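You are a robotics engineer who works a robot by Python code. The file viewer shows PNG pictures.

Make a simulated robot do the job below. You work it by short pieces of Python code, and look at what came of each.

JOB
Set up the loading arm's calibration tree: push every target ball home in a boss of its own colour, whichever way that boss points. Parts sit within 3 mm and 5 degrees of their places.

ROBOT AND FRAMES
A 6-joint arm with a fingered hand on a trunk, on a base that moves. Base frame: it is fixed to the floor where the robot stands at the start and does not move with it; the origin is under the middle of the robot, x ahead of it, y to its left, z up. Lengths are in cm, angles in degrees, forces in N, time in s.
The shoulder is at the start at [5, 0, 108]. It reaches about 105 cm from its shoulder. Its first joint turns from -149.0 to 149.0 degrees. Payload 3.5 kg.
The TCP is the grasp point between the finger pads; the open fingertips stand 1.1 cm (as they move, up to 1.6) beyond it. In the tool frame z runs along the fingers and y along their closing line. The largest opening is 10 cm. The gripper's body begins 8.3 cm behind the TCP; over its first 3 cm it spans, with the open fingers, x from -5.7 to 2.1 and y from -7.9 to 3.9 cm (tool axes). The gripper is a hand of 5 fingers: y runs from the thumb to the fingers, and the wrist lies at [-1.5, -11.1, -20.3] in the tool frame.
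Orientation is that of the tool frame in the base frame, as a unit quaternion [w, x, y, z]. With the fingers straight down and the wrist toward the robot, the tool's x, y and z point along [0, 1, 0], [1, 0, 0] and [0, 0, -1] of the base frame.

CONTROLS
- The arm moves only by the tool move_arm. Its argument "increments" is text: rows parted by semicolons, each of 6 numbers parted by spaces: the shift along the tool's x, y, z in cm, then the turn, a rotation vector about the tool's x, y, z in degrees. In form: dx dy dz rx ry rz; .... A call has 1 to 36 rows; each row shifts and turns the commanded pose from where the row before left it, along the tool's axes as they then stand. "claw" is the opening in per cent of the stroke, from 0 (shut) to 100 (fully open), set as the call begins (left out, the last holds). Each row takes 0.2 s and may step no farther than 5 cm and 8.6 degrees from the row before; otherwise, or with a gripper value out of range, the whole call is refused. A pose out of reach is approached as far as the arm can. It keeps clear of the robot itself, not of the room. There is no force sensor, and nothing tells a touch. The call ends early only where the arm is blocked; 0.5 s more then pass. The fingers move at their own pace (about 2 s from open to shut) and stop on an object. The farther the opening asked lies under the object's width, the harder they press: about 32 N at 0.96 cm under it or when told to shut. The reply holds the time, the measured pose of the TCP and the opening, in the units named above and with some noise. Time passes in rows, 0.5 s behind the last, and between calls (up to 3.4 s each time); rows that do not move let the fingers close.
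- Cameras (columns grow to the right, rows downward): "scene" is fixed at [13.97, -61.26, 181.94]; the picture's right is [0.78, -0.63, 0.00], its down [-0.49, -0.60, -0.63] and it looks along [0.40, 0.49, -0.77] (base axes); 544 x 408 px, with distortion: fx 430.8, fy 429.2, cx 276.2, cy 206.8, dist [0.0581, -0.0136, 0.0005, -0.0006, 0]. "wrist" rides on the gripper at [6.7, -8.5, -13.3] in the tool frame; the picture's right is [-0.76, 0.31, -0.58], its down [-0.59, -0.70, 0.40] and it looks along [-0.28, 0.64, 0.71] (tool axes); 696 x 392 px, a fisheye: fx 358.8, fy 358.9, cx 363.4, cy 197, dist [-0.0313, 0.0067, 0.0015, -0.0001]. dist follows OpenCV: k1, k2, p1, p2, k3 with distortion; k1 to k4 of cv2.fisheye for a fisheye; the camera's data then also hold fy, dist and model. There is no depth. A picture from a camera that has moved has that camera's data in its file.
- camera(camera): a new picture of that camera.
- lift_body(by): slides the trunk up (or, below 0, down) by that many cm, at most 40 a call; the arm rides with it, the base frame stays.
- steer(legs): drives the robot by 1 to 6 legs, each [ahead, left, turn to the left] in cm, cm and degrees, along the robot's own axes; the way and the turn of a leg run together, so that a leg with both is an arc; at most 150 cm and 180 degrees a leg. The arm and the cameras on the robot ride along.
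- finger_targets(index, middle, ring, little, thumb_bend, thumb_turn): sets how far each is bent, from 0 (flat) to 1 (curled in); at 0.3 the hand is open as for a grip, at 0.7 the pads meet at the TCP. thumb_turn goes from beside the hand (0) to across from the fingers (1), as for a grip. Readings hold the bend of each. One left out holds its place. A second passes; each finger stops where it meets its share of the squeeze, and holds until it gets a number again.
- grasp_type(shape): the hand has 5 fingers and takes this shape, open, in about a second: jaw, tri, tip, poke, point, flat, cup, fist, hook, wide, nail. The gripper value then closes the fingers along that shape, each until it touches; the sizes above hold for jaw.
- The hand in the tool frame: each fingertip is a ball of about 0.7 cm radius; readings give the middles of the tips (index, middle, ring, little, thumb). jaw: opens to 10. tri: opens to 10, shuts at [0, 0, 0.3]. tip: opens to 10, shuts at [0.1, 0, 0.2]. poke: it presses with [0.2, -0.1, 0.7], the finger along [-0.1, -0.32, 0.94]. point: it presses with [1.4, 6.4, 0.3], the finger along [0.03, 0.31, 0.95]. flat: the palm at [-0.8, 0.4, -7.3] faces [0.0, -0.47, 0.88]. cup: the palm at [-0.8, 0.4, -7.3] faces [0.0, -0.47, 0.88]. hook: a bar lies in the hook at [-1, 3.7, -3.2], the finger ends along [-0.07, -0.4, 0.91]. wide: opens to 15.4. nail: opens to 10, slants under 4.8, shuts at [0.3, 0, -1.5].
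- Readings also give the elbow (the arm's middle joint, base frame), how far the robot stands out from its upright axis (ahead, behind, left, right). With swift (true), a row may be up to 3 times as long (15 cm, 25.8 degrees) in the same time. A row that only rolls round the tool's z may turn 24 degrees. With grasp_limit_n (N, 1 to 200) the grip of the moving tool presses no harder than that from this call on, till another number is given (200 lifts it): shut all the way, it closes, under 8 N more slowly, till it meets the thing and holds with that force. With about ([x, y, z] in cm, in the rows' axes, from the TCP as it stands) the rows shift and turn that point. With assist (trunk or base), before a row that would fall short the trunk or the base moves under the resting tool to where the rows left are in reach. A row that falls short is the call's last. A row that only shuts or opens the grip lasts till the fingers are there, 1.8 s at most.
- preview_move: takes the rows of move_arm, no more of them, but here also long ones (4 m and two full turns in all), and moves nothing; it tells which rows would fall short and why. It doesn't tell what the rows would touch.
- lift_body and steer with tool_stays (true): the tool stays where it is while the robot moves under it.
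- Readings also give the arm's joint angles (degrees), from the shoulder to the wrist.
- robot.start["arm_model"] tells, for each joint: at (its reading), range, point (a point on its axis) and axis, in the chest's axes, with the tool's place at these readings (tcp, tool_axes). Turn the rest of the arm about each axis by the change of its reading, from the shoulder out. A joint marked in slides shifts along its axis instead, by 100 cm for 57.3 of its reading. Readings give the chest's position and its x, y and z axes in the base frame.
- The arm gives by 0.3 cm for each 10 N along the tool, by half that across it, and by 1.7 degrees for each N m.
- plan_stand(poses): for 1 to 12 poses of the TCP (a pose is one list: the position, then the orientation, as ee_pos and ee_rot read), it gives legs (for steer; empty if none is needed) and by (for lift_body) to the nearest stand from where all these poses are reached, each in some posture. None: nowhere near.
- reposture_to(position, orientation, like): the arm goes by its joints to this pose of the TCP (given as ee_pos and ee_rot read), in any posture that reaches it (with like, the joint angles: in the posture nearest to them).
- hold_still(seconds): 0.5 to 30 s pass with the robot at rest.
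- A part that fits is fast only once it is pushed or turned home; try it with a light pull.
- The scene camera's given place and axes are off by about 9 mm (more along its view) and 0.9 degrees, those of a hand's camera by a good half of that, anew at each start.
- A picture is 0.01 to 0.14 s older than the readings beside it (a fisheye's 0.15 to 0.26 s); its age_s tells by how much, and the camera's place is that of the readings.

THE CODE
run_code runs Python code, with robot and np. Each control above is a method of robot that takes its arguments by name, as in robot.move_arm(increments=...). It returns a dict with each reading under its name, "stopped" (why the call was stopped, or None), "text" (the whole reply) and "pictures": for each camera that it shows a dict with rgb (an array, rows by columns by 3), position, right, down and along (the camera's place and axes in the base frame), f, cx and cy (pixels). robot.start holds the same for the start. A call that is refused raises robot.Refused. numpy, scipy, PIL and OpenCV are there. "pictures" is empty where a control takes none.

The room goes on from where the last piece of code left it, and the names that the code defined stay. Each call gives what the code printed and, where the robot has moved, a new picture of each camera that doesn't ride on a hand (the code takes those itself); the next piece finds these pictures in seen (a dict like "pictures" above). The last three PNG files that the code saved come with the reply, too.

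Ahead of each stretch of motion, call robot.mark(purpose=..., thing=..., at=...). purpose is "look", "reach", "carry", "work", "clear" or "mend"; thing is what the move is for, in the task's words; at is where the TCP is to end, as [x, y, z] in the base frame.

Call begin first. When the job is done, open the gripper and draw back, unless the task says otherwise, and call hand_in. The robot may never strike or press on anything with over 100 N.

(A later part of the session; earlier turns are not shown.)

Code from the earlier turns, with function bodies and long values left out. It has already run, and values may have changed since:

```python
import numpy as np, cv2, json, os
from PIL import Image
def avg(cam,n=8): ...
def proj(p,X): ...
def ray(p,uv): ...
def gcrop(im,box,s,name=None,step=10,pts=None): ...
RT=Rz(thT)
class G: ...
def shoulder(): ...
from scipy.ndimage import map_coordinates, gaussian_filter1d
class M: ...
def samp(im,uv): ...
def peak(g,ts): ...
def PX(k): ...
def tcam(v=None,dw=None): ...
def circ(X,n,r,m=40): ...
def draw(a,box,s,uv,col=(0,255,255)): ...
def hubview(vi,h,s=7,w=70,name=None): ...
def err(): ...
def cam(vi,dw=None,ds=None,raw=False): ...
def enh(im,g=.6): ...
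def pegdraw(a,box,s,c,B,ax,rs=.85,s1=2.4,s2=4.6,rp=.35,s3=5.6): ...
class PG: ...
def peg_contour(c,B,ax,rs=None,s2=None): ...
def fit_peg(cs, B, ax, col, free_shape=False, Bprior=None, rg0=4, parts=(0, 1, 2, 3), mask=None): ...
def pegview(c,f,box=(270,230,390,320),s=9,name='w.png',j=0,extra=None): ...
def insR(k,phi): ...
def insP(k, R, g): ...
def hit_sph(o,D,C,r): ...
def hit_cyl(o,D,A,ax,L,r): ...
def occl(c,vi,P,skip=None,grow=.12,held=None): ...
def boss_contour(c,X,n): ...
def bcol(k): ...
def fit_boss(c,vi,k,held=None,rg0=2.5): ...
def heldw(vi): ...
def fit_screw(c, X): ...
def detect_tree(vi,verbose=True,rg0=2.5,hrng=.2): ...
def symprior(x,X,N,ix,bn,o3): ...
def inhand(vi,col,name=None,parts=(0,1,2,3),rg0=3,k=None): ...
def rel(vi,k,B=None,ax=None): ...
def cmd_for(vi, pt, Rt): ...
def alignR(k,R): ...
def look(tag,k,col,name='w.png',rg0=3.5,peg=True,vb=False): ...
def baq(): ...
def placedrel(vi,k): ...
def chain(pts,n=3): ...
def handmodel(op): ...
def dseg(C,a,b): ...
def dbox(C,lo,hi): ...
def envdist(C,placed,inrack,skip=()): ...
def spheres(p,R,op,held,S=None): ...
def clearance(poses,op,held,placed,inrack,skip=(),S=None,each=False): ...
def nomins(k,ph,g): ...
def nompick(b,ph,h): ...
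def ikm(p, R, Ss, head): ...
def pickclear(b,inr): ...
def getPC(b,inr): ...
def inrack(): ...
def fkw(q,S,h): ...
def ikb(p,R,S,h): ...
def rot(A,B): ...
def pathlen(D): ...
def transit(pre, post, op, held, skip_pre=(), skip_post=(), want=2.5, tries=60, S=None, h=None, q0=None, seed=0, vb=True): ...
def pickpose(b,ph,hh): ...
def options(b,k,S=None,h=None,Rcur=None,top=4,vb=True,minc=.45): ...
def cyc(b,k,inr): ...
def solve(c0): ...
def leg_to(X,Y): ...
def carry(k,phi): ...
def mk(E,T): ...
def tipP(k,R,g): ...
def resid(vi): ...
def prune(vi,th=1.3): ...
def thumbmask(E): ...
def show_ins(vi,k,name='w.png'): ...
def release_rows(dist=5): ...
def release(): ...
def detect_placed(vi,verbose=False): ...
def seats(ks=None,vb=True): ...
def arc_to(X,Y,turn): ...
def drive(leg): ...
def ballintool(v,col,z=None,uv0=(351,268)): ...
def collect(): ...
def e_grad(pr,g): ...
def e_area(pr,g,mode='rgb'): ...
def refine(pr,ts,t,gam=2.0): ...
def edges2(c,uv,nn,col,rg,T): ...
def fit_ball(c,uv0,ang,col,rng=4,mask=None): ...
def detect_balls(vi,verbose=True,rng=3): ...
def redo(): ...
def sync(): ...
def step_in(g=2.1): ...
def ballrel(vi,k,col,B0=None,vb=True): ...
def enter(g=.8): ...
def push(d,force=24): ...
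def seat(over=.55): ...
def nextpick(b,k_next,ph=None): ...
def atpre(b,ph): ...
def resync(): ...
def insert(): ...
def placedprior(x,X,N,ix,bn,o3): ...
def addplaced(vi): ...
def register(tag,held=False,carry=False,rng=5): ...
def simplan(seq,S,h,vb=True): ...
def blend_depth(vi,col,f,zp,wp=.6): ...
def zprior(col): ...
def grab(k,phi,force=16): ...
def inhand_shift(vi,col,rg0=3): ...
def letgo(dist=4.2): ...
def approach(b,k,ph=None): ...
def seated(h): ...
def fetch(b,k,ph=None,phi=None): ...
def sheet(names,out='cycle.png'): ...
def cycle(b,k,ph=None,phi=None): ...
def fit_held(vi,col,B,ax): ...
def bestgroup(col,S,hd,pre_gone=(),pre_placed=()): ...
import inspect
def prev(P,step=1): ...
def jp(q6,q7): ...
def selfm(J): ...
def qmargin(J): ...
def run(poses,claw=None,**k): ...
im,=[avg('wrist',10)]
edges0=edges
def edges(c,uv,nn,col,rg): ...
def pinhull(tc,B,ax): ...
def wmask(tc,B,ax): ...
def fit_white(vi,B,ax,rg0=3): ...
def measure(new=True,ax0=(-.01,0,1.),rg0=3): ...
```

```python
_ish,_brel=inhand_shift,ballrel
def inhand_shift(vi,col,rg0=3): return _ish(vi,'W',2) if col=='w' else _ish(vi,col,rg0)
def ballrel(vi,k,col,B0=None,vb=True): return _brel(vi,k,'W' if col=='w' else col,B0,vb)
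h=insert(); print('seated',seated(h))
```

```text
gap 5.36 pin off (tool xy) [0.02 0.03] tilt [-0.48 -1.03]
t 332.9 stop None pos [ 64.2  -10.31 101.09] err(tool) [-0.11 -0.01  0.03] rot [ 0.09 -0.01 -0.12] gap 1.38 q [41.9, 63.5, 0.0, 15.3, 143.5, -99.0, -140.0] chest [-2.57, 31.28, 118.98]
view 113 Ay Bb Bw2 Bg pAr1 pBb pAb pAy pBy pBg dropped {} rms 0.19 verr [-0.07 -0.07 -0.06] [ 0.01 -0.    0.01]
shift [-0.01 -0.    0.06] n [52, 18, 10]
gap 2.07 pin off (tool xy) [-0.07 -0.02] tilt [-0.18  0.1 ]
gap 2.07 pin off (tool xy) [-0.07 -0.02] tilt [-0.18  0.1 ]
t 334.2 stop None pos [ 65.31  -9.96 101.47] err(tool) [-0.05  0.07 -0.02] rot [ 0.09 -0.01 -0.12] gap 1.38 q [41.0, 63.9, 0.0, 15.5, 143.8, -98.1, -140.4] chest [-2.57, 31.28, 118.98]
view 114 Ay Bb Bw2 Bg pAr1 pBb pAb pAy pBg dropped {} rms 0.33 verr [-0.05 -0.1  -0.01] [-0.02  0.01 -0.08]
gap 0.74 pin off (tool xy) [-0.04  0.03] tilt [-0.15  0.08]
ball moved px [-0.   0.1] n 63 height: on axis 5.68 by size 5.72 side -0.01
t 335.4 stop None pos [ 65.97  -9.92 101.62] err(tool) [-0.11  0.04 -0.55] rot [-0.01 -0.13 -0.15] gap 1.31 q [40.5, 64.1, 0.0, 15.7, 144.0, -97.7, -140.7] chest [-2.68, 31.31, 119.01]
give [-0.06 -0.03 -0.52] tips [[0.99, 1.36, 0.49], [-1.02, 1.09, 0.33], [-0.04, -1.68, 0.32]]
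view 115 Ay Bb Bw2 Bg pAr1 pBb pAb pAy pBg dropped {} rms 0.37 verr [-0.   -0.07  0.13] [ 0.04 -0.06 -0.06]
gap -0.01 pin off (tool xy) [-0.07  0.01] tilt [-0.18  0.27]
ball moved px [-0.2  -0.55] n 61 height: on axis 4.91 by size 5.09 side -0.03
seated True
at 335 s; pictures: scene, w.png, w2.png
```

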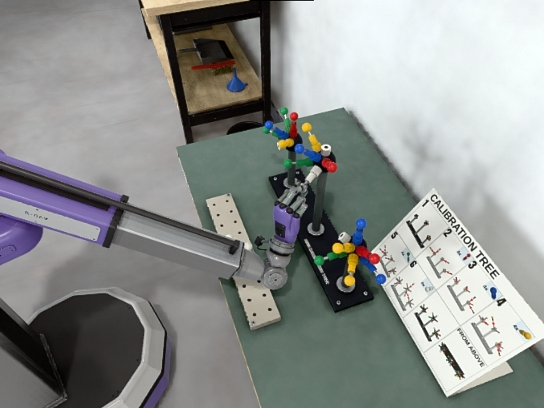

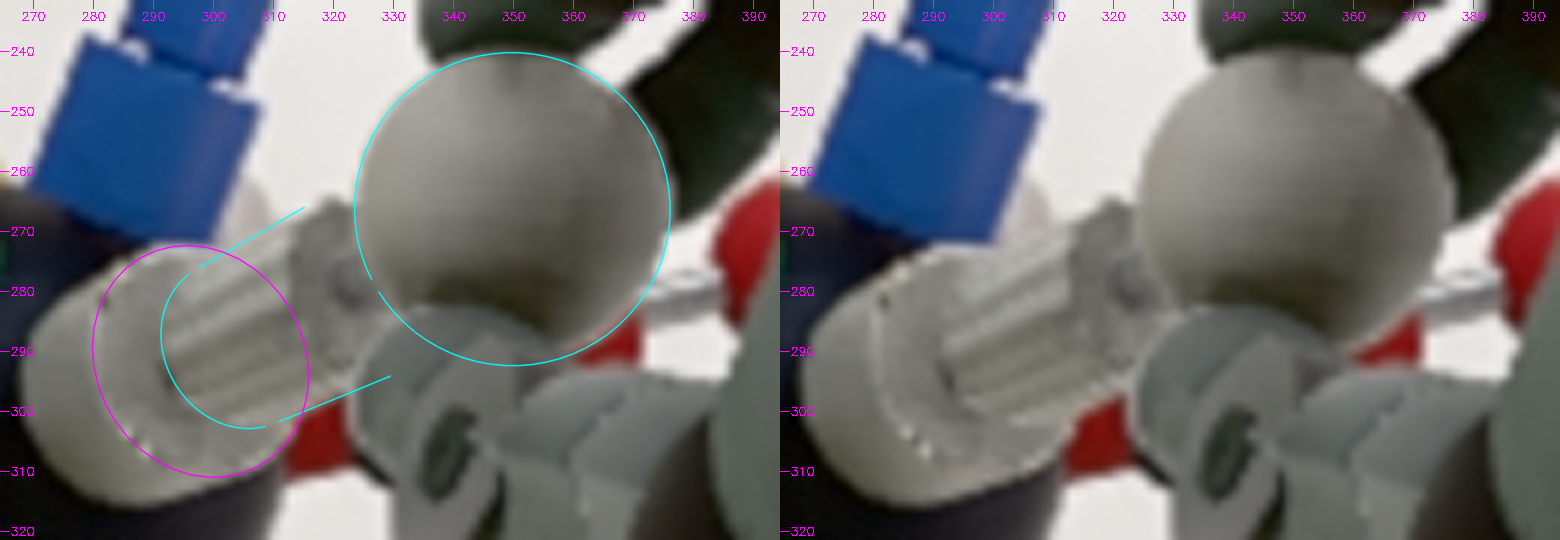

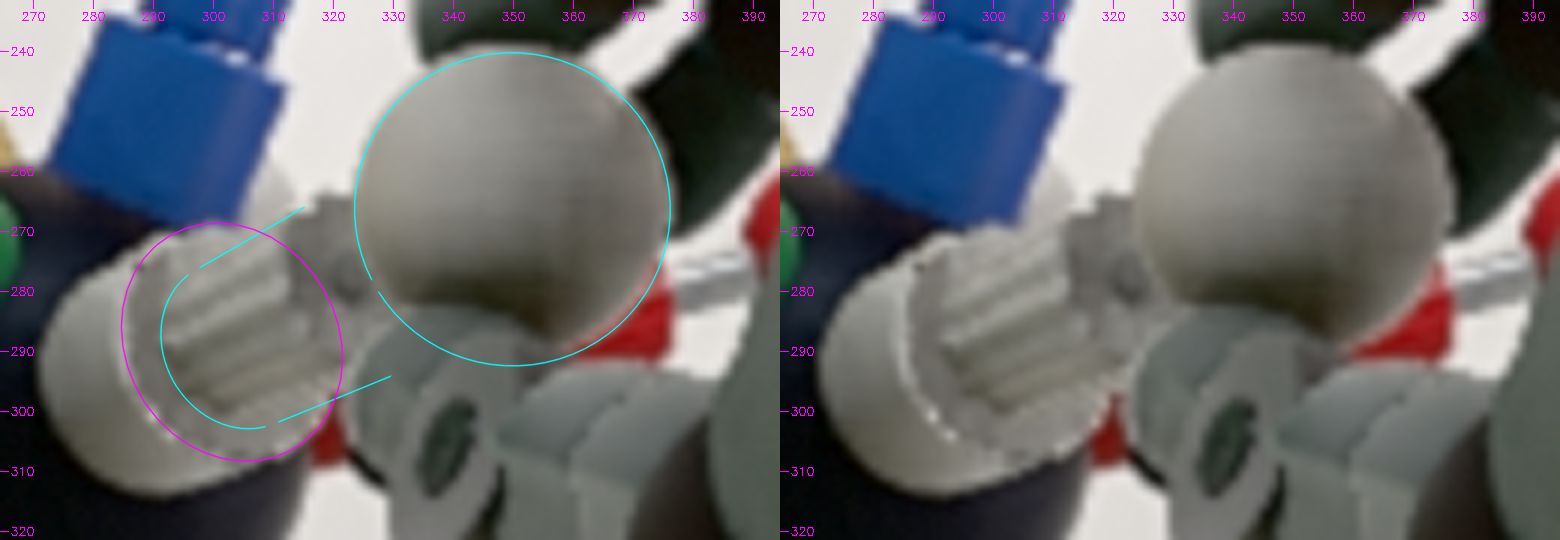

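```python
os.replace('w2.png','push.png'); fetch('w0n','Bw1',ph=-40,phi=-10)
if G.k=='Bw1': sheet(['push.png','seat.png','w.png','w2.png'])
```

```text
w0n Bw1 [(24.65, -30.0, -30.0, 9.0, 1.71, 11.0, 3.59, 138.0), (24.93, -25.0, -20.0, 6.0, 1.94, 16.0, 3.26, 145.0)]
transit rows 18 pen 0.00 x [0. 0. 0. 0. 0. 0. 0. 0. 0. 0. 0.] clear (2.15, 'PBw2', 0, 20) of 87 margin 14.5 max dq [9. 4. 7.]
t 338.4 stop None pos [ 62.37 -10.45 100.7 ] err(tool) [-0.01  0.09 -0.09] rot [-0.01 -0.13 -0.15] gap 3.78 q [43.1, 62.9, 0.0, 14.9, 143.0, -100.1, -139.5] chest [-2.63, 31.32, 118.93]
view 116 Ab Ay Bb Bw2 Bg pAr1 pBr pBb pAb pAy pBy pBg dropped {} rms 0.26 verr [0.14 0.07 0.15] [-0.01 -0.03 -0.03]
ball moved px [0.32 1.1 ] n 68 height: on axis 4.98 by size 5.09 side -0.06
t 342.5 stop None pos [50.61  3.11 83.25] err(tool) [-0.08 -0.13  0.12] rot [-0.32 -0.06 -0.1 ] gap 3.78 q [36.4, 73.2, 0.0, 2.9, 38.3, -60.2, -78.2] chest [-2.65, 31.36, 118.93]
view 117 w0n A s1 pBg dropped {} rms 0.20 verr [-0.01 -0.04 -0.11] [ 0.01  0.05 -0.09]
ball in tool [ 0.11 -0.16  4.24] tilt [0.07 0.21]
resync [-0.1  -0.04 -0.06] [-0.04 -0.01  0.01]
t 343.6 stop None pos [50.68  3.36 79.35] err(tool) [0.14 0.01 0.07] rot [-0.31  0.04 -0.16] gap 3.78 q [36.4, 69.2, 0.0, 3.6, 39.9, -57.0, -81.1] chest [-2.65, 31.36, 118.93]
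t 344.9 stop None pos [50.68  3.36 79.38] err(tool) [0.14 0.01 0.04] rot [-0.31  0.04 -0.16] gap 1.71 q [36.4, 69.3, 0.0, 3.6, 39.8, -57.1, -81.1] chest [-2.65, 31.36, 118.93]
tips [[0.85, 1.55, 0.4], [-0.74, 1.23, 0.4], [-0.05, -2.07, 0.32]]
at (array([350.38, 270.08]), array([ 0.43, -0.66, -0.4 ]), array([ 0.08, -0.22,  0.33]), 37) zkin 0.17 zp 0.17
transit rows 17 pen 0.00 x [-5.9  7.9 -0.6  0.1 -2.9 -0.1 -0.1  0.   0.   1.   0. ] clear (-0.78, 'rack', 0, 71) of 83 margin 15.2 max dq [4. 3. 7.]
t 349.5 stop None pos [ 75.4   -8.12 118.78] err(tool) [-0.07 -0.12  0.06] rot [-0.03  0.14 -0.15] gap 1.15 q [27.9, 105.5, 0.0, 16.0, 16.0, -71.8, -24.2] chest [-2.58, 31.34, 118.93]
view 118 Ar1 Ab Ay Aw Bw1 Bb Br Bg By A pAr1 pAb pAy pBy pAg1 pBg dropped {} rms 0.26 verr [-0.02  0.02 -0.13] [-0.03  0.08  0.03]
free B [ 0.17 -0.25  0.25] tilt [-0.9   0.59] zp 0.17 zy 0.28 [50, 18, 12, 21]
inhand B [ 0.18 -0.26  0.23] tilt [-0.9  0.6] [50, 18, 12, 21] mad 0.21 tips [[0.95, 1.34, 0.29], [-0.84, 1.23, 0.41], [0.02, -1.92, 0.34]]
gap 4.92 pin off (tool xy) [0.08 0.04] tilt [0.35 0.61]
at 350 s; pictures: scene, cycle.png
```

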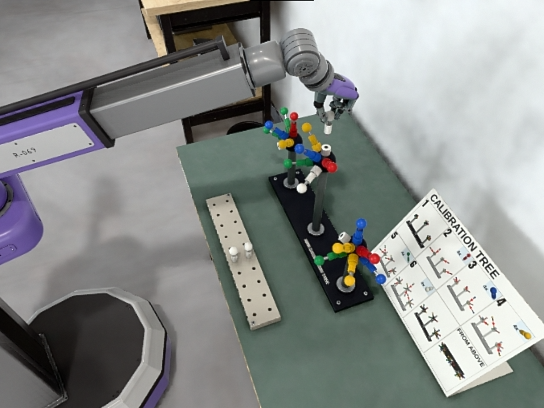

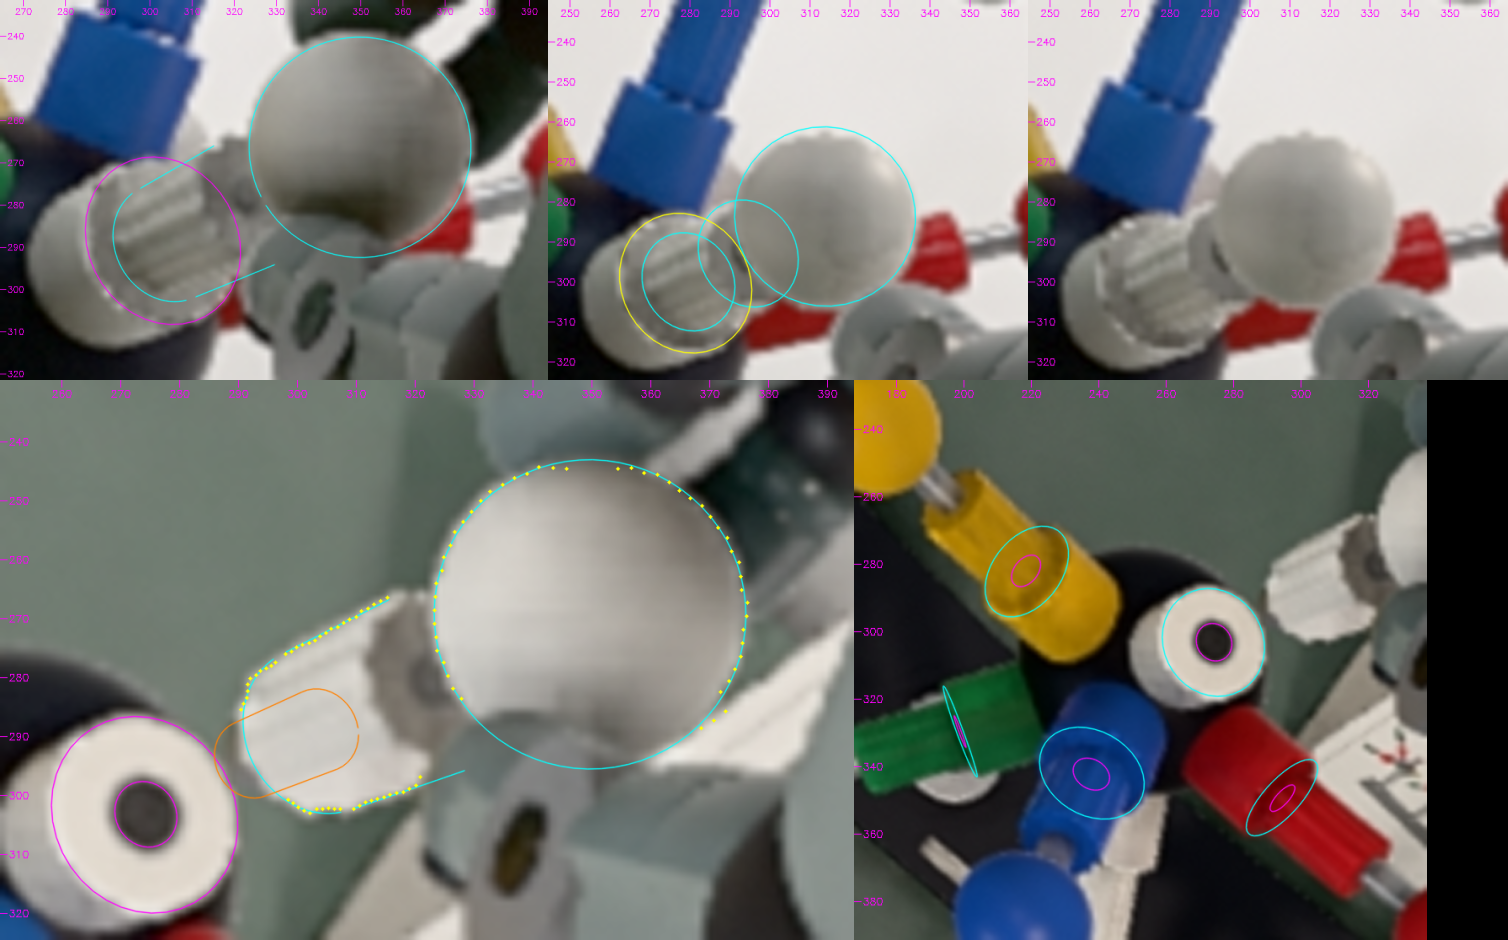

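```python
cycle('w1n','Cw',ph=70,phi=40)
```

```text
gap 4.92 pin off (tool xy) [0.08 0.04] tilt [0.35 0.61]
t 350.7 stop None pos [ 75.74  -8.11 116.06] err(tool) [ 0.05  0.18 -0.04] rot [-0.35 -0.02 -0.16] gap 1.15 q [27.8, 103.4, 0.0, 15.7, 15.6, -70.0, -24.8] chest [-2.58, 31.34, 118.93]
view 119 Ar1 Ab Ay Aw Bw1 Bb Br Bg By A pAr1 pAb pAy pBy pAg1 pBg dropped {} rms 0.36 verr [-0.01 -0.06  0.07] [ 0.   -0.02 -0.06]
shift [-0.    0.   -0.06] n [44, 18, 12]
gap 2.27 pin off (tool xy) [-0.08 -0.05] tilt [-0.1   0.22]
gap 2.27 pin off (tool xy) [-0.08 -0.05] tilt [-0.1   0.22]
t 352.0 stop None pos [ 75.54  -8.06 114.45] err(tool) [-0.01 -0.07  0.1 ] rot [-0.35 -0.02 -0.16] gap 1.25 q [27.8, 102.4, 0.0, 15.5, 15.7, -68.9, -25.0] chest [-2.58, 31.34, 118.93]
view 120 Ar1 Ab Ay Aw Bw1 Bb Bg By A pAr1 pAb pAy pBy pAg1 pBg dropped {} rms 0.37 verr [-0.02 -0.06  0.05] [ 0.04 -0.05 -0.06]
gap 0.86 pin off (tool xy) [ 0.05 -0.02] tilt [-0.15  0.2 ]
ball moved px [-0.21 -0.17] n 54 height: on axis 5.65 by size 5.73 side 0.04
t 353.3 stop None pos [ 75.34  -7.91 113.75] err(tool) [ 0.11 -0.3  -0.5 ] rot [-0.    0.28 -0.07] gap 1.34 q [27.8, 101.7, 0.0, 15.4, 15.7, -68.7, -24.9] chest [-2.68, 31.43, 118.88]
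give [ 0.13 -0.23 -0.6 ] tips [[0.95, 1.5, 0.35], [-1.44, 0.67, 0.24], [0.1, -1.61, 0.12]]
view 121 Ar1 Ab Ay Aw Bw1 Bb Bg By A pAr1 pAb pAy pBy pAg1 pBg dropped {} rms 0.35 verr [ 0.01 -0.13  0.03] [-0.05 -0.08 -0.09]
gap 0.01 pin off (tool xy) [-0.02 -0.13] tilt [ 0.09 -0.02]
ball moved px [ 0.86 -5.  ] n 62 height: on axis 5.02 by size 5.04 side 0.10
seated True
-----
w1n Cw [(69.15, 60.0, 40.0, 5.0, 1.05, 23.0, 2.44, 186.0), (69.7, 60.0, 45.0, 5.0, 1.05, 27.0, 2.02, 183.0)]
transit rows 16 pen 0.00 x [-2.4 -5.2  3.8 -2.5 -3.4  2.2 -0.   0.  -0.   0.   0. ] clear (2.07, 'PBw1', 0, 20) of 77 margin 12.5 max dq [ 6.  2. 10.]
t 356.2 stop None pos [ 75.66  -8.13 117.61] err(tool) [-0.07  0.06 -0.17] rot [ 0.07  0.19 -0.16] gap 3.7 q [27.8, 104.5, 0.0, 16.0, 15.4, -71.4, -24.2] chest [-2.49, 31.33, 118.89]
view 122 Ar1 Ab Ay Aw Bw1 Bb Br Bg By A B pAr1 pAb pAy pBy pAg1 pBg pBw1 dropped {} rms 0.35 verr [ 0.02  0.06 -0.12] [-0.05  0.04 -0.01]
ball moved px [1.1  0.07] n 77 height: on axis 5.11 by size 5.11 side -0.03
t 360.5 stop None pos [48.85 -1.27 83.31] err(tool) [0.03 0.02 0.06] rot [-0.12  0.11  0.24] gap 3.7 q [20.8, 72.8, 0.0, 2.1, -38.3, -60.2, 79.2] chest [-2.53, 31.37, 118.89]
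view 123 w1n w1f s3 dropped {} rms 0.09 verr [ 0.06 -0.04 -0.02] [-0.03 -0.02  0.  ]
ball in tool [ 0.14 -0.21  4.19] tilt [0.18 0.05]
resync [ 0.03 -0.02  0.06] [-0.05 -0.   -0.01]
t 362.0 stop None pos [48.85 -1.2  79.48] err(tool) [ 0.05 -0.05 -0.01] rot [-0.15  0.09  0.19] gap 3.7 q [20.8, 68.8, 0.0, 2.8, -39.9, -57.1, 82.2] chest [-2.54, 31.37, 118.89]
t 363.3 stop None pos [48.85 -1.2  79.49] err(tool) [ 0.05 -0.05 -0.02] rot [-0.15  0.09  0.19] gap 1.75 q [20.8, 68.8, 0.0, 2.8, -39.8, -57.1, 82.1] chest [-2.54, 31.37, 118.89]
tips [[0.9, 1.56, 0.41], [-0.94, 1.27, 0.35], [-0.04, -2.04, 0.38]]
at (array([350.  , 268.29]), array([ 0.21, -0.25,  0.17]), array([ 0.13, -0.15,  0.33]), 46) zkin 0.35 zp 0.24
transit rows 14 pen 0.00 x [0. 0. 0. 0. 0. 0. 0. 0. 0. 0. 0.] clear (-0.73, 'rack', 0, 71) of 63 margin 9.7 max dq [12.  4.  8.]
t 366.8 stop None pos [ 63.07 -16.75 101.77] err(tool) [ 0.1  -0.   -0.07] rot [0.27 0.15 0.18] gap 1.47 q [26.3, 75.6, 0.0, 5.5, -116.3, -32.9, 115.9] chest [-2.52, 31.35, 118.89]
view 124 Bw2 Cw Cb1 Cg pBr pCb1 dropped {} rms 0.24 verr [-0.06 -0.03 -0.03] [ 0.07  0.   -0.09]
free B [ 0.2  -0.19  0.25] tilt [-2.74  0.79] zp 0.24 zy 0.12 [55, 18, 9, 20]
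inhand B [ 0.23 -0.21  0.2 ] tilt [-2.74  0.79] [54, 18, 9, 19] mad 0.17 tips [[0.96, 1.39, 0.36], [-0.89, 1.2, 0.36], [-0.01, -1.98, 0.27]]
gap 5.17 pin off (tool xy) [-0.07 -0.04] tilt [-1.53  0.52]
at 367 s; pictures: scene, cycle.png
```

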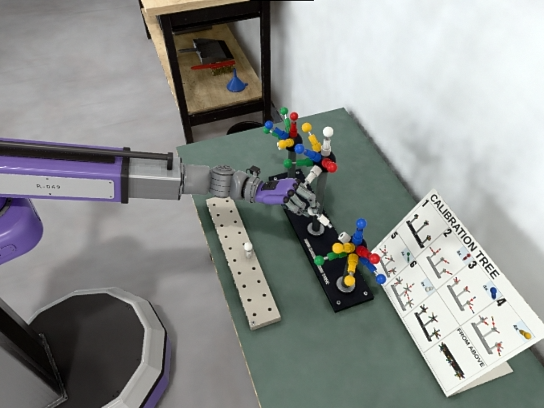

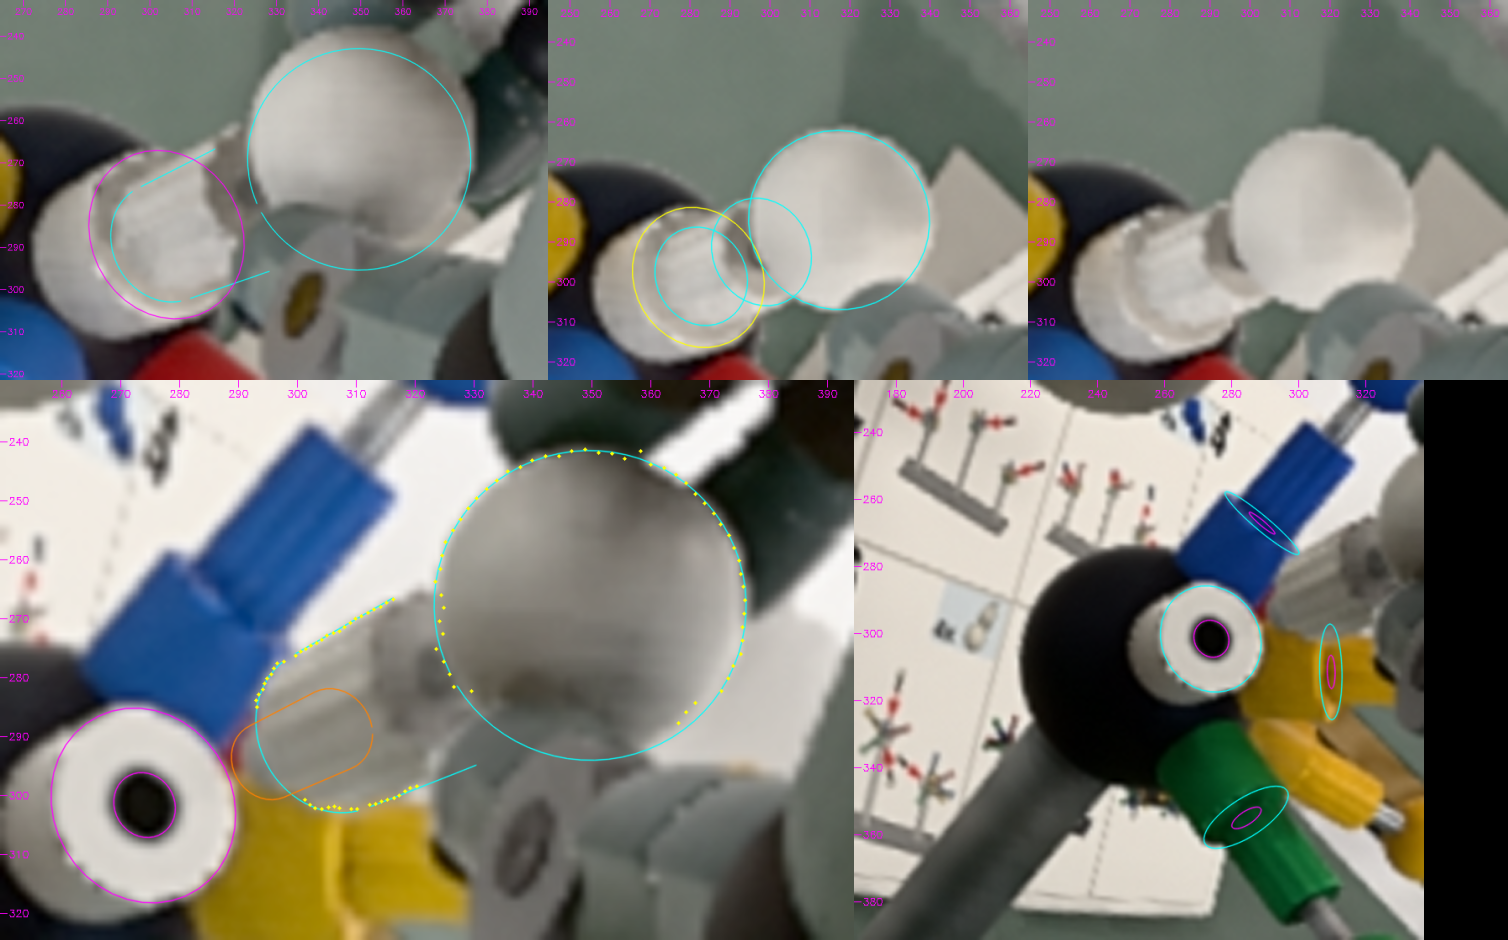

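```python
cycle('w1f','Aw',ph=30,phi=130)
```

```text
gap 5.17 pin off (tool xy) [-0.07 -0.04] tilt [-1.53  0.52]
t 368.2 stop None pos [ 63.95 -19.21 100.08] err(tool) [-0.09 -0.01 -0.05] rot [0.23 0.15 0.08] gap 1.76 q [28.2, 74.7, 0.0, 6.8, -120.1, -30.4, 120.5] chest [-2.52, 31.34, 118.89]
view 125 Cw Cg dropped {} rms 0.16 verr [-0.14 -0.   -0.08] [ 0.04  0.04 -0.07]
shift [-0.02  0.08 -0.13] n [54, 18, 8]
gap 2.21 pin off (tool xy) [-0.08  0.02] tilt [-0.11  0.05]
gap 2.21 pin off (tool xy) [-0.08  0.02] tilt [-0.11  0.05]
t 369.7 stop None pos [ 64.64 -20.19  99.1 ] err(tool) [ 0.02 -0.09  0.08] rot [0.23 0.15 0.08] gap 1.6 q [28.7, 74.2, 0.0, 7.5, -121.3, -30.3, 121.7] chest [-2.52, 31.34, 118.89]
view 126 Cw dropped {} rms 0.00 verr [-0.05 -0.01  0.  ] [-0.    0.   -0.02]
gap 0.74 pin off (tool xy) [0.06 0.09] tilt [-0.01  0.09]
ball moved px [0.05 2.18] n 57 height: on axis 5.60 by size 5.66 side 0.00
t 371.0 stop None pos [ 64.9  -20.6   98.93] err(tool) [ 0.1   0.05 -0.61] rot [ 0.05 -0.06  0.1 ] gap 1.62 q [29.0, 73.9, 0.0, 7.9, -122.3, -30.2, 122.7] chest [-2.66, 31.51, 118.92]
give [ 0.07  0.14 -0.69] tips [[0.89, 1.31, 0.33], [-0.89, 1.14, 0.27], [-0.19, -1.81, 0.17]]
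view 127 Cw Cg dropped {} rms 0.55 verr [-0.01  0.02 -0.16] [ 0.07  0.03 -0.  ]
gap 0.05 pin off (tool xy) [0.05 0.13] tilt [-0.09  0.17]
ball moved px [0.64 1.25] n 55 height: on axis 5.02 by size 5.14 side 0.05
seated True
-----
w1f Aw [(135.75, 20.0, 70.0, 12.0, 3.73, 17.0, 4.32, 266.0), (137.49, 15.0, 60.0, 13.0, 3.73, 15.0, 3.7, 264.0)]
transit rows 12 pen 0.00 x [0. 0. 0. 0. 0. 0. 0. 0. 0. 1. 0.] clear (2.08, 'PCw', 0, 20) of 55 margin 13.9 max dq [13.  3. 11.]
t 373.8 stop None pos [ 63.54 -17.85 101.01] err(tool) [ 0.05 -0.02 -0.12] rot [ 0.14 -0.03  0.11] gap 3.84 q [27.4, 75.2, 0.0, 6.1, -118.4, -30.9, 118.7] chest [-2.62, 31.46, 119.06]
view 128 Bw2 Cw Cg pBr pCr pCb1 pCw dropped {} rms 0.27 verr [ 0.01 -0.13 -0.1 ] [-0.03  0.05 -0.02]
ball moved px [0.18 0.25] n 67 height: on axis 5.01 by size 5.07 side -0.02
t 376.7 stop None pos [53.27 -2.73 83.39] err(tool) [ 0.12  0.09 -0.01] rot [ 0.15 -0.07 -0.08] gap 3.85 q [27.5, 73.0, 0.0, 2.4, -15.9, -38.4, 25.9] chest [-2.64, 31.47, 119.06]
view 129 w1f Cw Cy1 Cg C pCy1 pCg dropped {} rms 0.40 verr [ 0.05 -0.08 -0.09] [ 0.05  0.02 -0.02]
ball in tool [ 0.04 -0.21  4.21] tilt [ 0.06 -0.14]
resync [ 0.06 -0.   -0.  ] [0.02 0.02 0.01]
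t 377.8 stop None pos [53.12 -2.67 79.43] err(tool) [ 0.09 -0.03  0.05] rot [ 0.1  -0.11 -0.08] gap 3.85 q [27.4, 69.0, 0.0, 3.1, -17.5, -34.5, 27.9] chest [-2.63, 31.47, 119.06]
t 379.3 stop None pos [53.13 -2.68 79.47] err(tool) [ 0.09 -0.01  0.01] rot [-0.04 -0.04 -0.08] gap 1.83 q [27.4, 69.0, 0.0, 3.1, -17.5, -34.5, 27.9] chest [-2.63, 31.47, 119.06]
tips [[0.9, 1.62, 0.43], [-0.92, 1.46, 0.45], [-0.01, -1.74, 0.34]]
at (array([348.54, 269.53]), array([ 0.13, -0.19,  0.44]), array([ 0.18, -0.25,  0.33]), 59) zkin 0.33 zp 0.39
transit rows 36 pen 0.00 x [0. 0. 0. 0. 0. 0. 0. 0. 0. 1. 0.] clear (-0.72, 'rack', 0, 71) of 189 margin 12.9 max dq [3. 4. 5.]
t 387.8 stop None pos [68.21 16.97 91.54] err(tool) [-0.02 -0.17  0.04] rot [ 0.15 -0.17  0.04] gap 1.46 q [-6.8, 64.5, 0.0, 4.0, -89.0, -48.5, -124.9] chest [-2.57, 31.48, 118.82]
view 130 Ab Ay Aw Ag1 Ag2 Bb Bg By pAr1 pBr pBb pAb pAy pBy pBg dropped {} rms 0.27 verr [-0.02 -0.01 -0.09] [-0.03  0.06 -0.03]
free B [ 0.19 -0.01  0.36] tilt [-1.97  0.24] zp 0.39 zy 0.29 [54, 18, 10, 21]
inhand B [ 0.2  -0.02  0.35] tilt [-1.98  0.25] [54, 18, 10, 21] mad 0.20 tips [[0.9, 1.62, 0.43], [-0.9, 1.31, 0.3], [-0.01, -1.74, 0.34]]
gap 5.08 pin off (tool xy) [-0.16  0.18] tilt [-0.84  0.05]
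at 388 s; pictures: scene, cycle.png
```

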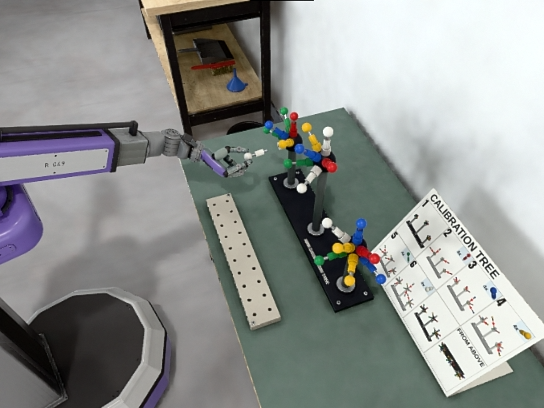

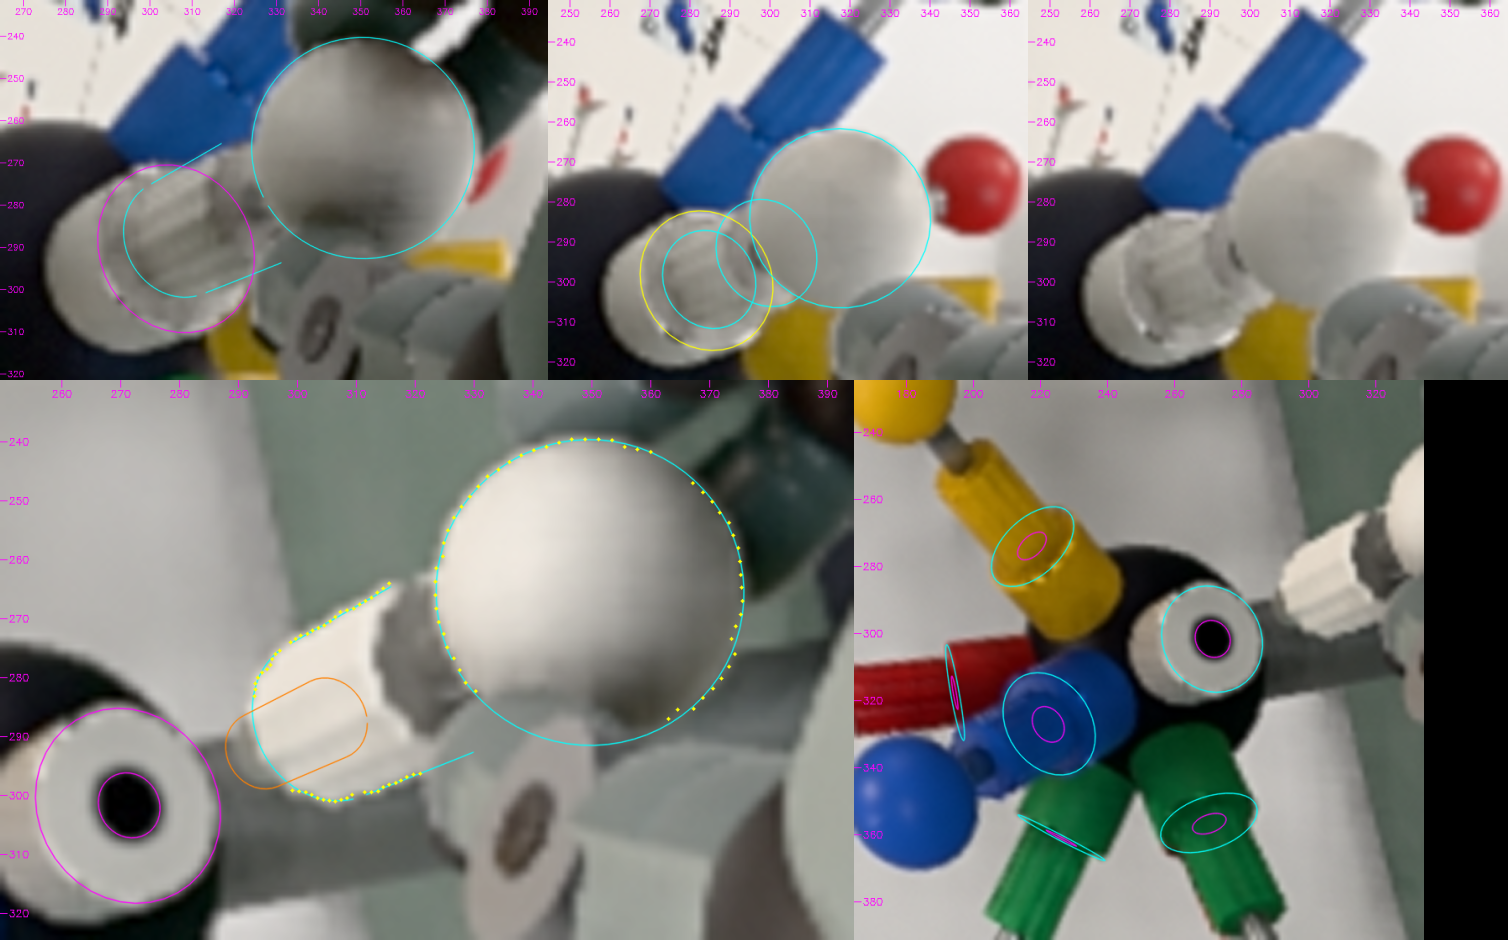

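```python
h=insert(); print('seated',seated(h))
print(seats())
```

```text
gap 5.08 pin off (tool xy) [-0.16  0.18] tilt [-0.84  0.05]
t 389.0 stop None pos [71.04 15.97 91.74] err(tool) [-0.14  0.03  0.07] rot [-0.04 -0.24 -0.13] gap 1.45 q [-5.9, 65.9, 0.0, 5.5, -88.6, -48.3, -126.3] chest [-2.57, 31.48, 118.82]
view 131 Ab Ay Aw Ag1 Ag2 Bb Bg By pAr1 pBb pAb pAy pBy pBg dropped {} rms 0.35 verr [-0.09 -0.05  0.03] [-0.01 -0.06 -0.13]
shift [ 0.01  0.   -0.07] n [55, 18, 10]
gap 2.12 pin off (tool xy) [-0.02  0.02] tilt [-0.17  0.21]
gap 2.12 pin off (tool xy) [-0.02  0.02] tilt [-0.17  0.21]
t 390.2 stop None pos [72.19 15.62 91.94] err(tool) [-0.11 -0.05 -0.04] rot [-0.04 -0.24 -0.13] gap 1.44 q [-5.4, 66.5, 0.0, 6.1, -88.2, -47.9, -127.1] chest [-2.56, 31.47, 118.82]
view 132 Ab Ay Aw Ag1 Ag2 Bb Bg By pAr1 pAb pAy pBy pBg dropped {} rms 0.32 verr [-0.   -0.14 -0.05] [ 0.03 -0.05 -0.14]
gap 0.88 pin off (tool xy) [0.02 0.05] tilt [-0.08  0.28]
ball moved px [0.51 0.77] n 60 height: on axis 5.79 by size 5.79 side -0.00
t 391.5 stop None pos [73.14 15.53 91.94] err(tool) [-0.3  -0.18 -0.45] rot [ 0.04 -0.25 -0.19] gap 1.46 q [-5.1, 66.8, 0.0, 6.6, -88.0, -47.6, -127.5] chest [-2.63, 31.52, 118.87]
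give [-0.19 -0.13 -0.41] tips [[0.92, 1.63, 0.34], [-0.85, 1.22, 0.14], [0.12, -1.65, 0.32]]
view 133 Ab Ay Aw Ag1 Bb Bg By pAr1 pAb pAy pBy pBg dropped {} rms 0.33 verr [ 0.03 -0.13  0.11] [-0.14 -0.04 -0.04]
gap -0.12 pin off (tool xy) [-0.08 -0.08] tilt [-0.06  0.17]
ball moved px [ 1.5 -3.6] n 59 height: on axis 4.96 by size 4.89 side 0.00
seated True
 Ar1 height 5.03 +- 0.01 lateral 0.06 (0.6 deg) views 34 side: 115:5.06 116:5.02 130:5.03 131:5.03 132:5.03 133:5.04
 Ar2 height 5.04 +- 0.01 lateral 0.04 (0.5 deg) views 26 side: 90:5.04 91:5.04 92:5.01 93:5.04 94:5.06 97:5.04
  Br height 5.01 +- 0.01 lateral 0.02 (0.3 deg) views 33 side: 109:5.01 110:5.02 116:5.03 124:5.00 128:4.99 130:4.97
  Cr height 5.03 +- 0.01 lateral 0.00 (0.0 deg) views 20 side: 85:5.04 106:5.01 107:5.01 108:5.01 109:5.02 110:5.02
 Cb2 height 5.00 +- 0.02 lateral 0.04 (0.4 deg) views 8 side: 99:5.01 100:5.01 101:5.01 102:5.01 103:5.02
 Cb1 height 5.02 +- 0.01 lateral 0.04 (0.4 deg) views 16 side: 107:5.02 108:5.00 109:5.02 110:5.03 124:5.03 128:5.02
  Bb height 5.03 +- 0.01 lateral 0.05 (0.6 deg) views 15 side: 113:5.03 114:5.05 115:5.02 116:5.04 130:5.03 131:5.02
  Ab height 5.04 +- 0.01 lateral 0.03 (0.4 deg) views 23 side: 116:5.03 118:5.04 119:5.03 120:5.03 121:5.03 122:5.05
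  Ay height 5.03 +- 0.01 lateral 0.02 (0.3 deg) views 23 side: 115:5.03 116:5.01 130:5.04 131:5.05 132:5.05 133:5.04
  By height 5.02 +- 0.01 lateral 0.03 (0.4 deg) views 13 side: 121:5.05 122:5.03 130:5.02 131:5.02 132:5.02 133:5.03
 Cy1 height 5.03 +- 0.01 lateral 0.03 (0.4 deg) views 13 side: 106:5.01 107:5.00 108:5.01 109:5.01 110:5.01 129:5.04
 Cy2 height 5.01 +- 0.02 lateral 0.03 (0.4 deg) views 10 side: 106:5.00 108:5.02 109:4.99 110:4.98
 Ag1 height 5.02 +- 0.02 lateral 0.03 (0.3 deg) views 8 side: 105:5.03 118:5.02 119:5.02 120:5.02 121:5.01 122:5.02
 Ag2 height 5.03 +- 0.03 lateral 0.05 (0.5 deg) views 3 side: 98:5.04 105:5.04
  Cg height 5.00 +- 0.02 lateral 0.01 (0.1 deg) views 7 side: 106:5.01 107:4.99 108:5.00 109:4.99 110:5.00 129:5.01
  Bg height 5.02 +- 0.01 lateral 0.01 (0.1 deg) views 16 side: 116:5.02 118:5.01 119:5.00 120:5.02 121:5.01 122:5.02
Bw2 unseen
 Bw1 height 5.11 +- 0.26 lateral 0.03 (0.3 deg) views 1 side: 
  Cw height 5.02 +- 0.27 lateral 0.01 (0.1 deg) views 1 side: 
{'Ar1': (np.float64(5.029005083903302), np.float64(0.008038999594765827), np.float64(0.056620873013737485)), 'Ar2': (np.float64(5.036818314549763), np.float64(0.008862814249786398), np.float64(0.04278211647050461)), 'Br': (np.float64(5.011283119883789), np.float64(0.007628835342642616), np.float64(0.022128789874996297)), 'Cr': (np.float64(5.027784533184449), np.float64(0.009427026163566981), np.float64(0.002041304852994697)), 'Cb2': (np.float64(5.004733332804937), np.float64(0.015522215169299643), np.float64(0.03839583834132621)), 'Cb1': (np.float64(5.024049123711672), np.float64(0.010270905972071316), np.float64(0.03913916785384608)), 'Bb': (np.float64(5.033204462806366), np.float64(0.0102166198663954), np.float64(0.048908923774494635)), 'Ab': (np.float64(5.037547889583658),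 np.float64(0.00939201049354261), np.float64(0.03180759567237897)), 'Ay': (np.float64(5.031968595664039), np.float64(0.009222384890858484), np.float64(0.024448120510286598)), 'By': (np.float64(5.021926967692604), np.float64(0.011149301387576561), np.float64(0.033933085902461635)), 'Cy1': (np.float64(5.0253577540065715), np.float64(0.013434633676579936), np.float64(0.032084916603133715)), 'Cy2': (np.float64(5.014997782004208), np.float64(0.019169008908965012), np.float64(0.033358371594897726)), 'Ag1': (np.float64(5.0210533172145215), np.float64(0.017979074176934336), np.float64(0.025958333178693952)), 'Ag2': (np.float64(5.033897674255919), np.float64(0.0335448242106177), np.float64(0.04572650811006772)), 'Cg': (np.float64(4.999644464342531), np.float64(0.019339281436535852), np.float64(0.012702651332656623)), 'Bg': (np.float64(5.015158956332215), np.float64(0.00988804542374597), np.float64(0.012076144163944105)), 'Bw1': (np.float64(5.106093373696197), np.float64(0.2563747134641807), np.float64(0.02628392937002047)), 'Cw': (np.float64(5.02460644728315), np.float64(0.26715549952656886), np.float64(0.01116241010462714))}
at 391 s; pictures: scene, w.png, w2.png
```

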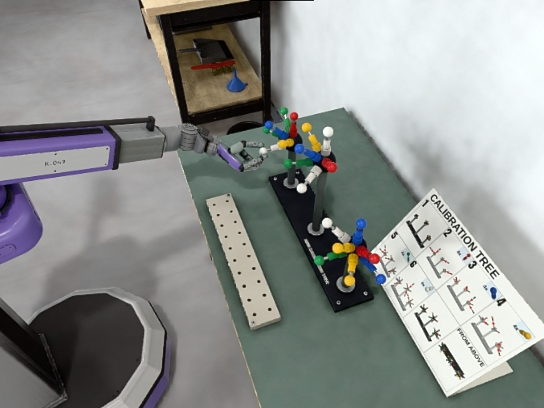

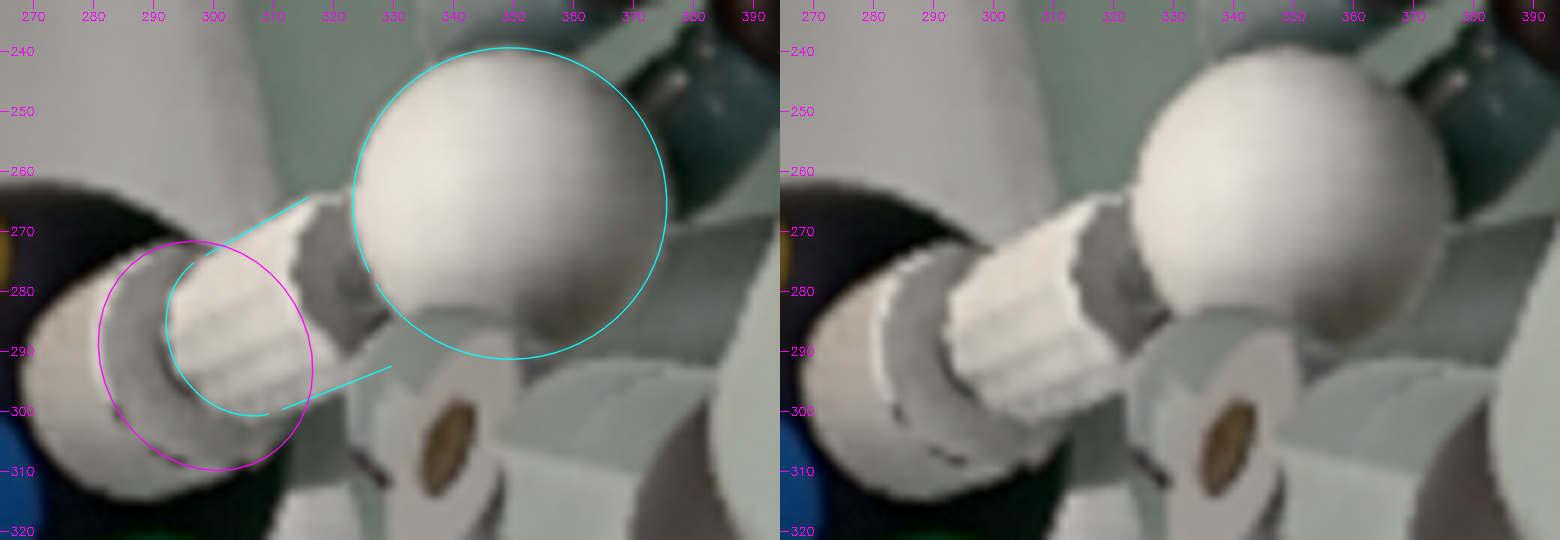

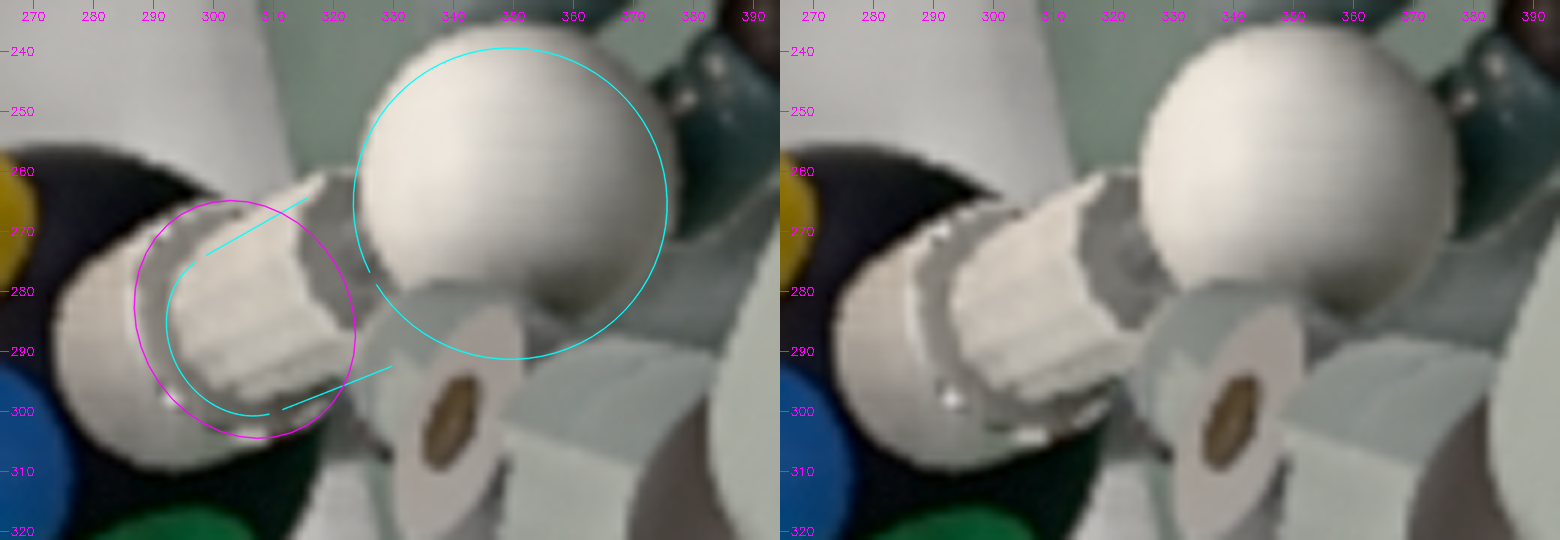

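```python
tiles=[]
for k in ('Bw2','Bw1','Cw'):
    for vi in range(M.placed[k],len(G.views)):
        c=cam(vi); X0=PX(k)+M.N[k]*5.02; d=X0-c['position']; L=np.linalg.norm(d); uv=proj(c,X0)
        if d@c['along']<=0 or not(12<uv[0,0]<684 and 12<uv[0,1]<380): continue
        f=fit_ball(c,uv[0],np.arcsin(M.RB/L)+M.eb/359,'W',rng=3)
        if f is None: print(k,vi,'nofit'); continue
        dd=ray(c,f['uv'])[0]; n=M.N[k]; t,s=np.linalg.lstsq(np.c_[dd,-n],PX(k)-c['position'],rcond=None)[0]; an=np.degrees(np.arccos(abs(dd@n)))
        print(k,vi,'uv',uv[0].round(),'L %.0f angle %.0f n %d rms %.2f height %.2f off px'%(L,an,f['n'],f['rms'],s),f['uv']-uv[0])
        if an>45 and f['n']>40:
            u=proj(c,PX(k)+n*2.2)[0]; w=60; box=(int(u[0]-w),int(u[1]-w),int(u[0]+w),int(u[1]+w))
            try:
                a=gcrop(enh(c['rgb'],.7),box,3); draw(a,box,3,proj(c,circ(PX(k),n,1.2)),(255,0,255)); tiles.append((k,vi,a))
            except Exception as e: print(e)
print([(t[0],t[1],t[2].shape) for t in tiles])
sel=[]
for k in ('Bw2','Bw1','Cw'): sel+=[t[2] for t in tiles if t[0]==k and t[2].shape[:2]==(360,360)][:3]
if sel:
    while len(sel)%4: sel.append(np.zeros_like(sel[0]))
    Image.fromarray(np.vstack([np.hstack(sel[i:i+4]) for i in range(0,len(sel),4)])).save('w.png')
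```

```text
Bw2 116 uv [314. 284.] L 20 angle 31 n 71 rms 0.32 height 4.97 off px [0.13 1.25]
Bw2 124 uv [249. 194.] L 11 angle 75 n 86 rms 0.19 height 5.01 off px [-1.68  0.58]
Bw2 125 uv [274. 141.] L 9 angle 68 n 82 rms 0.22 height 4.91 off px [-1.94 -3.99]
Bw2 126 uv [303. 108.] L 8 angle 67 n 85 rms 0.23 height 5.01 off px [ 0.55 -0.73]
OpenCV(4.12.0) /io/opencv/modules/imgproc/src/resize.cpp:4208: error: (-215:Assertion failed) !ssize.empty() in function 'resize'

Bw2 127 uv [320.  88.] L 7 angle 66 n 84 rms 0.25 height 4.97 off px [-3.09 -0.44]
OpenCV(4.12.0) /io/opencv/modules/imgproc/src/resize.cpp:4208: error: (-215:Assertion failed) !ssize.empty() in function 'resize'

Bw2 128 uv [258. 171.] L 10 angle 71 n 78 rms 0.25 height 5.00 off px [-1.23  0.18]
Bw1 122 uv [317. 284.] L 20 angle 31 n 77 rms 0.20 height 5.11 off px [0.93 0.15]
Bw1 130 uv [ 36. 100.] L 40 angle 70 n 60 rms 0.15 height 5.01 off px [0.11 0.13]
Bw1 131 uv [36. 82.] L 38 angle 70 n 63 rms 0.18 height 4.99 off px [0.26 0.15]
Bw1 132 uv [34. 74.] L 37 angle 69 n 59 rms 0.16 height 5.00 off px [0.2  0.04]
Bw1 133 uv [34. 65.] L 36 angle 69 n 61 rms 0.18 height 5.00 off px [0.16 0.12]
Cw 128 uv [318. 284.] L 20 angle 30 n 65 rms 0.26 height 5.01 off px [0.02 0.29]
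[('Bw2', 124, (360, 360, 3)), ('Bw2', 125, (360, 360, 3)), ('Bw2', 128, (360, 360, 3)), ('Bw1', 130, (360, 357, 3)), ('Bw1', 131, (360, 360, 3)), ('Bw1', 132, (360, 357, 3)), ('Bw1', 133, (360, 357, 3))]
at 391 s; pictures: w.png
```

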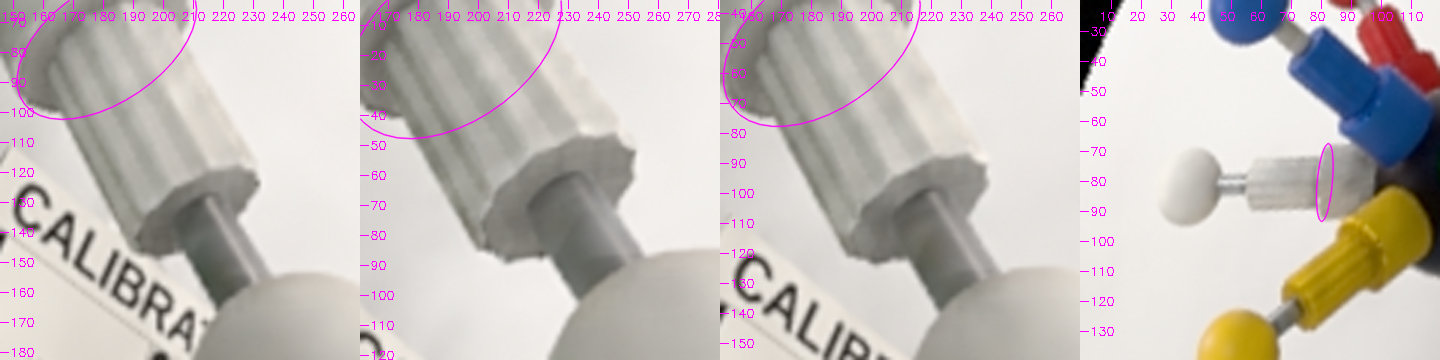

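```python
hgt=letgo(4.2); print('Aw height',hgt)
n=M.N['Aw']; S,hd=shoulder(); print('n',n)
cands=[]
for back in (8,10,12,14):
    for up in (0,5,10):
        for left in (0,5,10,15):
            p=G.p+n*back+[0,0,up]+RT@[0,left,0]; q=ikb(p,G.R,S,hd); c=clearance([(p,G.R)],True,False,list(M.placed),[],S=S)
            if qmargin(q)[0]>5: cands.append((c[0],back,up,left,round(qmargin(q)[0]),c[1]))
cands.sort(reverse=True); print(cands[:12])
```

```text
t 394.2 stop None pos [69.53 16.48 91.58] err(tool) [-0.16  0.09  0.01] rot [-0.01 -0.13 -0.24] gap 3.79 q [-6.5, 65.2, 0.0, 4.7, -89.0, -48.8, -125.3] chest [-2.53, 31.33, 118.93]
view 134 Ab Ay Aw Ag1 Ag2 Bb Bg By pAr1 pBr pBb pAb pAy pBy pBg pAw dropped {} rms 0.38 verr [ 0.21 -0.    0.01] [ 0.05 -0.04 -0.01]
ball moved px [ 0.25 -0.36] n 77 height: on axis 5.04 by size 5.00 side 0.01
Aw height 5.041772726214248
n [-0.94  0.33 -0.08]
[(20.76, 14, 10, 15, 7, 'PAb'), (18.99, 12, 10, 15, 12, 'PAb'), (17.23, 10, 10, 15, 17, 'PAg2'), (16.44, 12, 5, 15, 18, 'table'), (16.41, 14, 5, 15, 13, 'table'), (16.36, 10, 5, 15, 24, 'PAg2'), (15.48, 8, 10, 15, 23, 'PAg2'), (15.38, 12, 5, 10, 6, 'PAw'), (15.11, 10, 10, 10, 5, 'PAw'), (14.46, 8, 5, 15, 29, 'PAg2'), (13.66, 10, 5, 10, 12, 'PAw'), (13.25, 8, 10, 10, 11, 'PAb')]
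at 394 s; pictures: scene, w2.png
```

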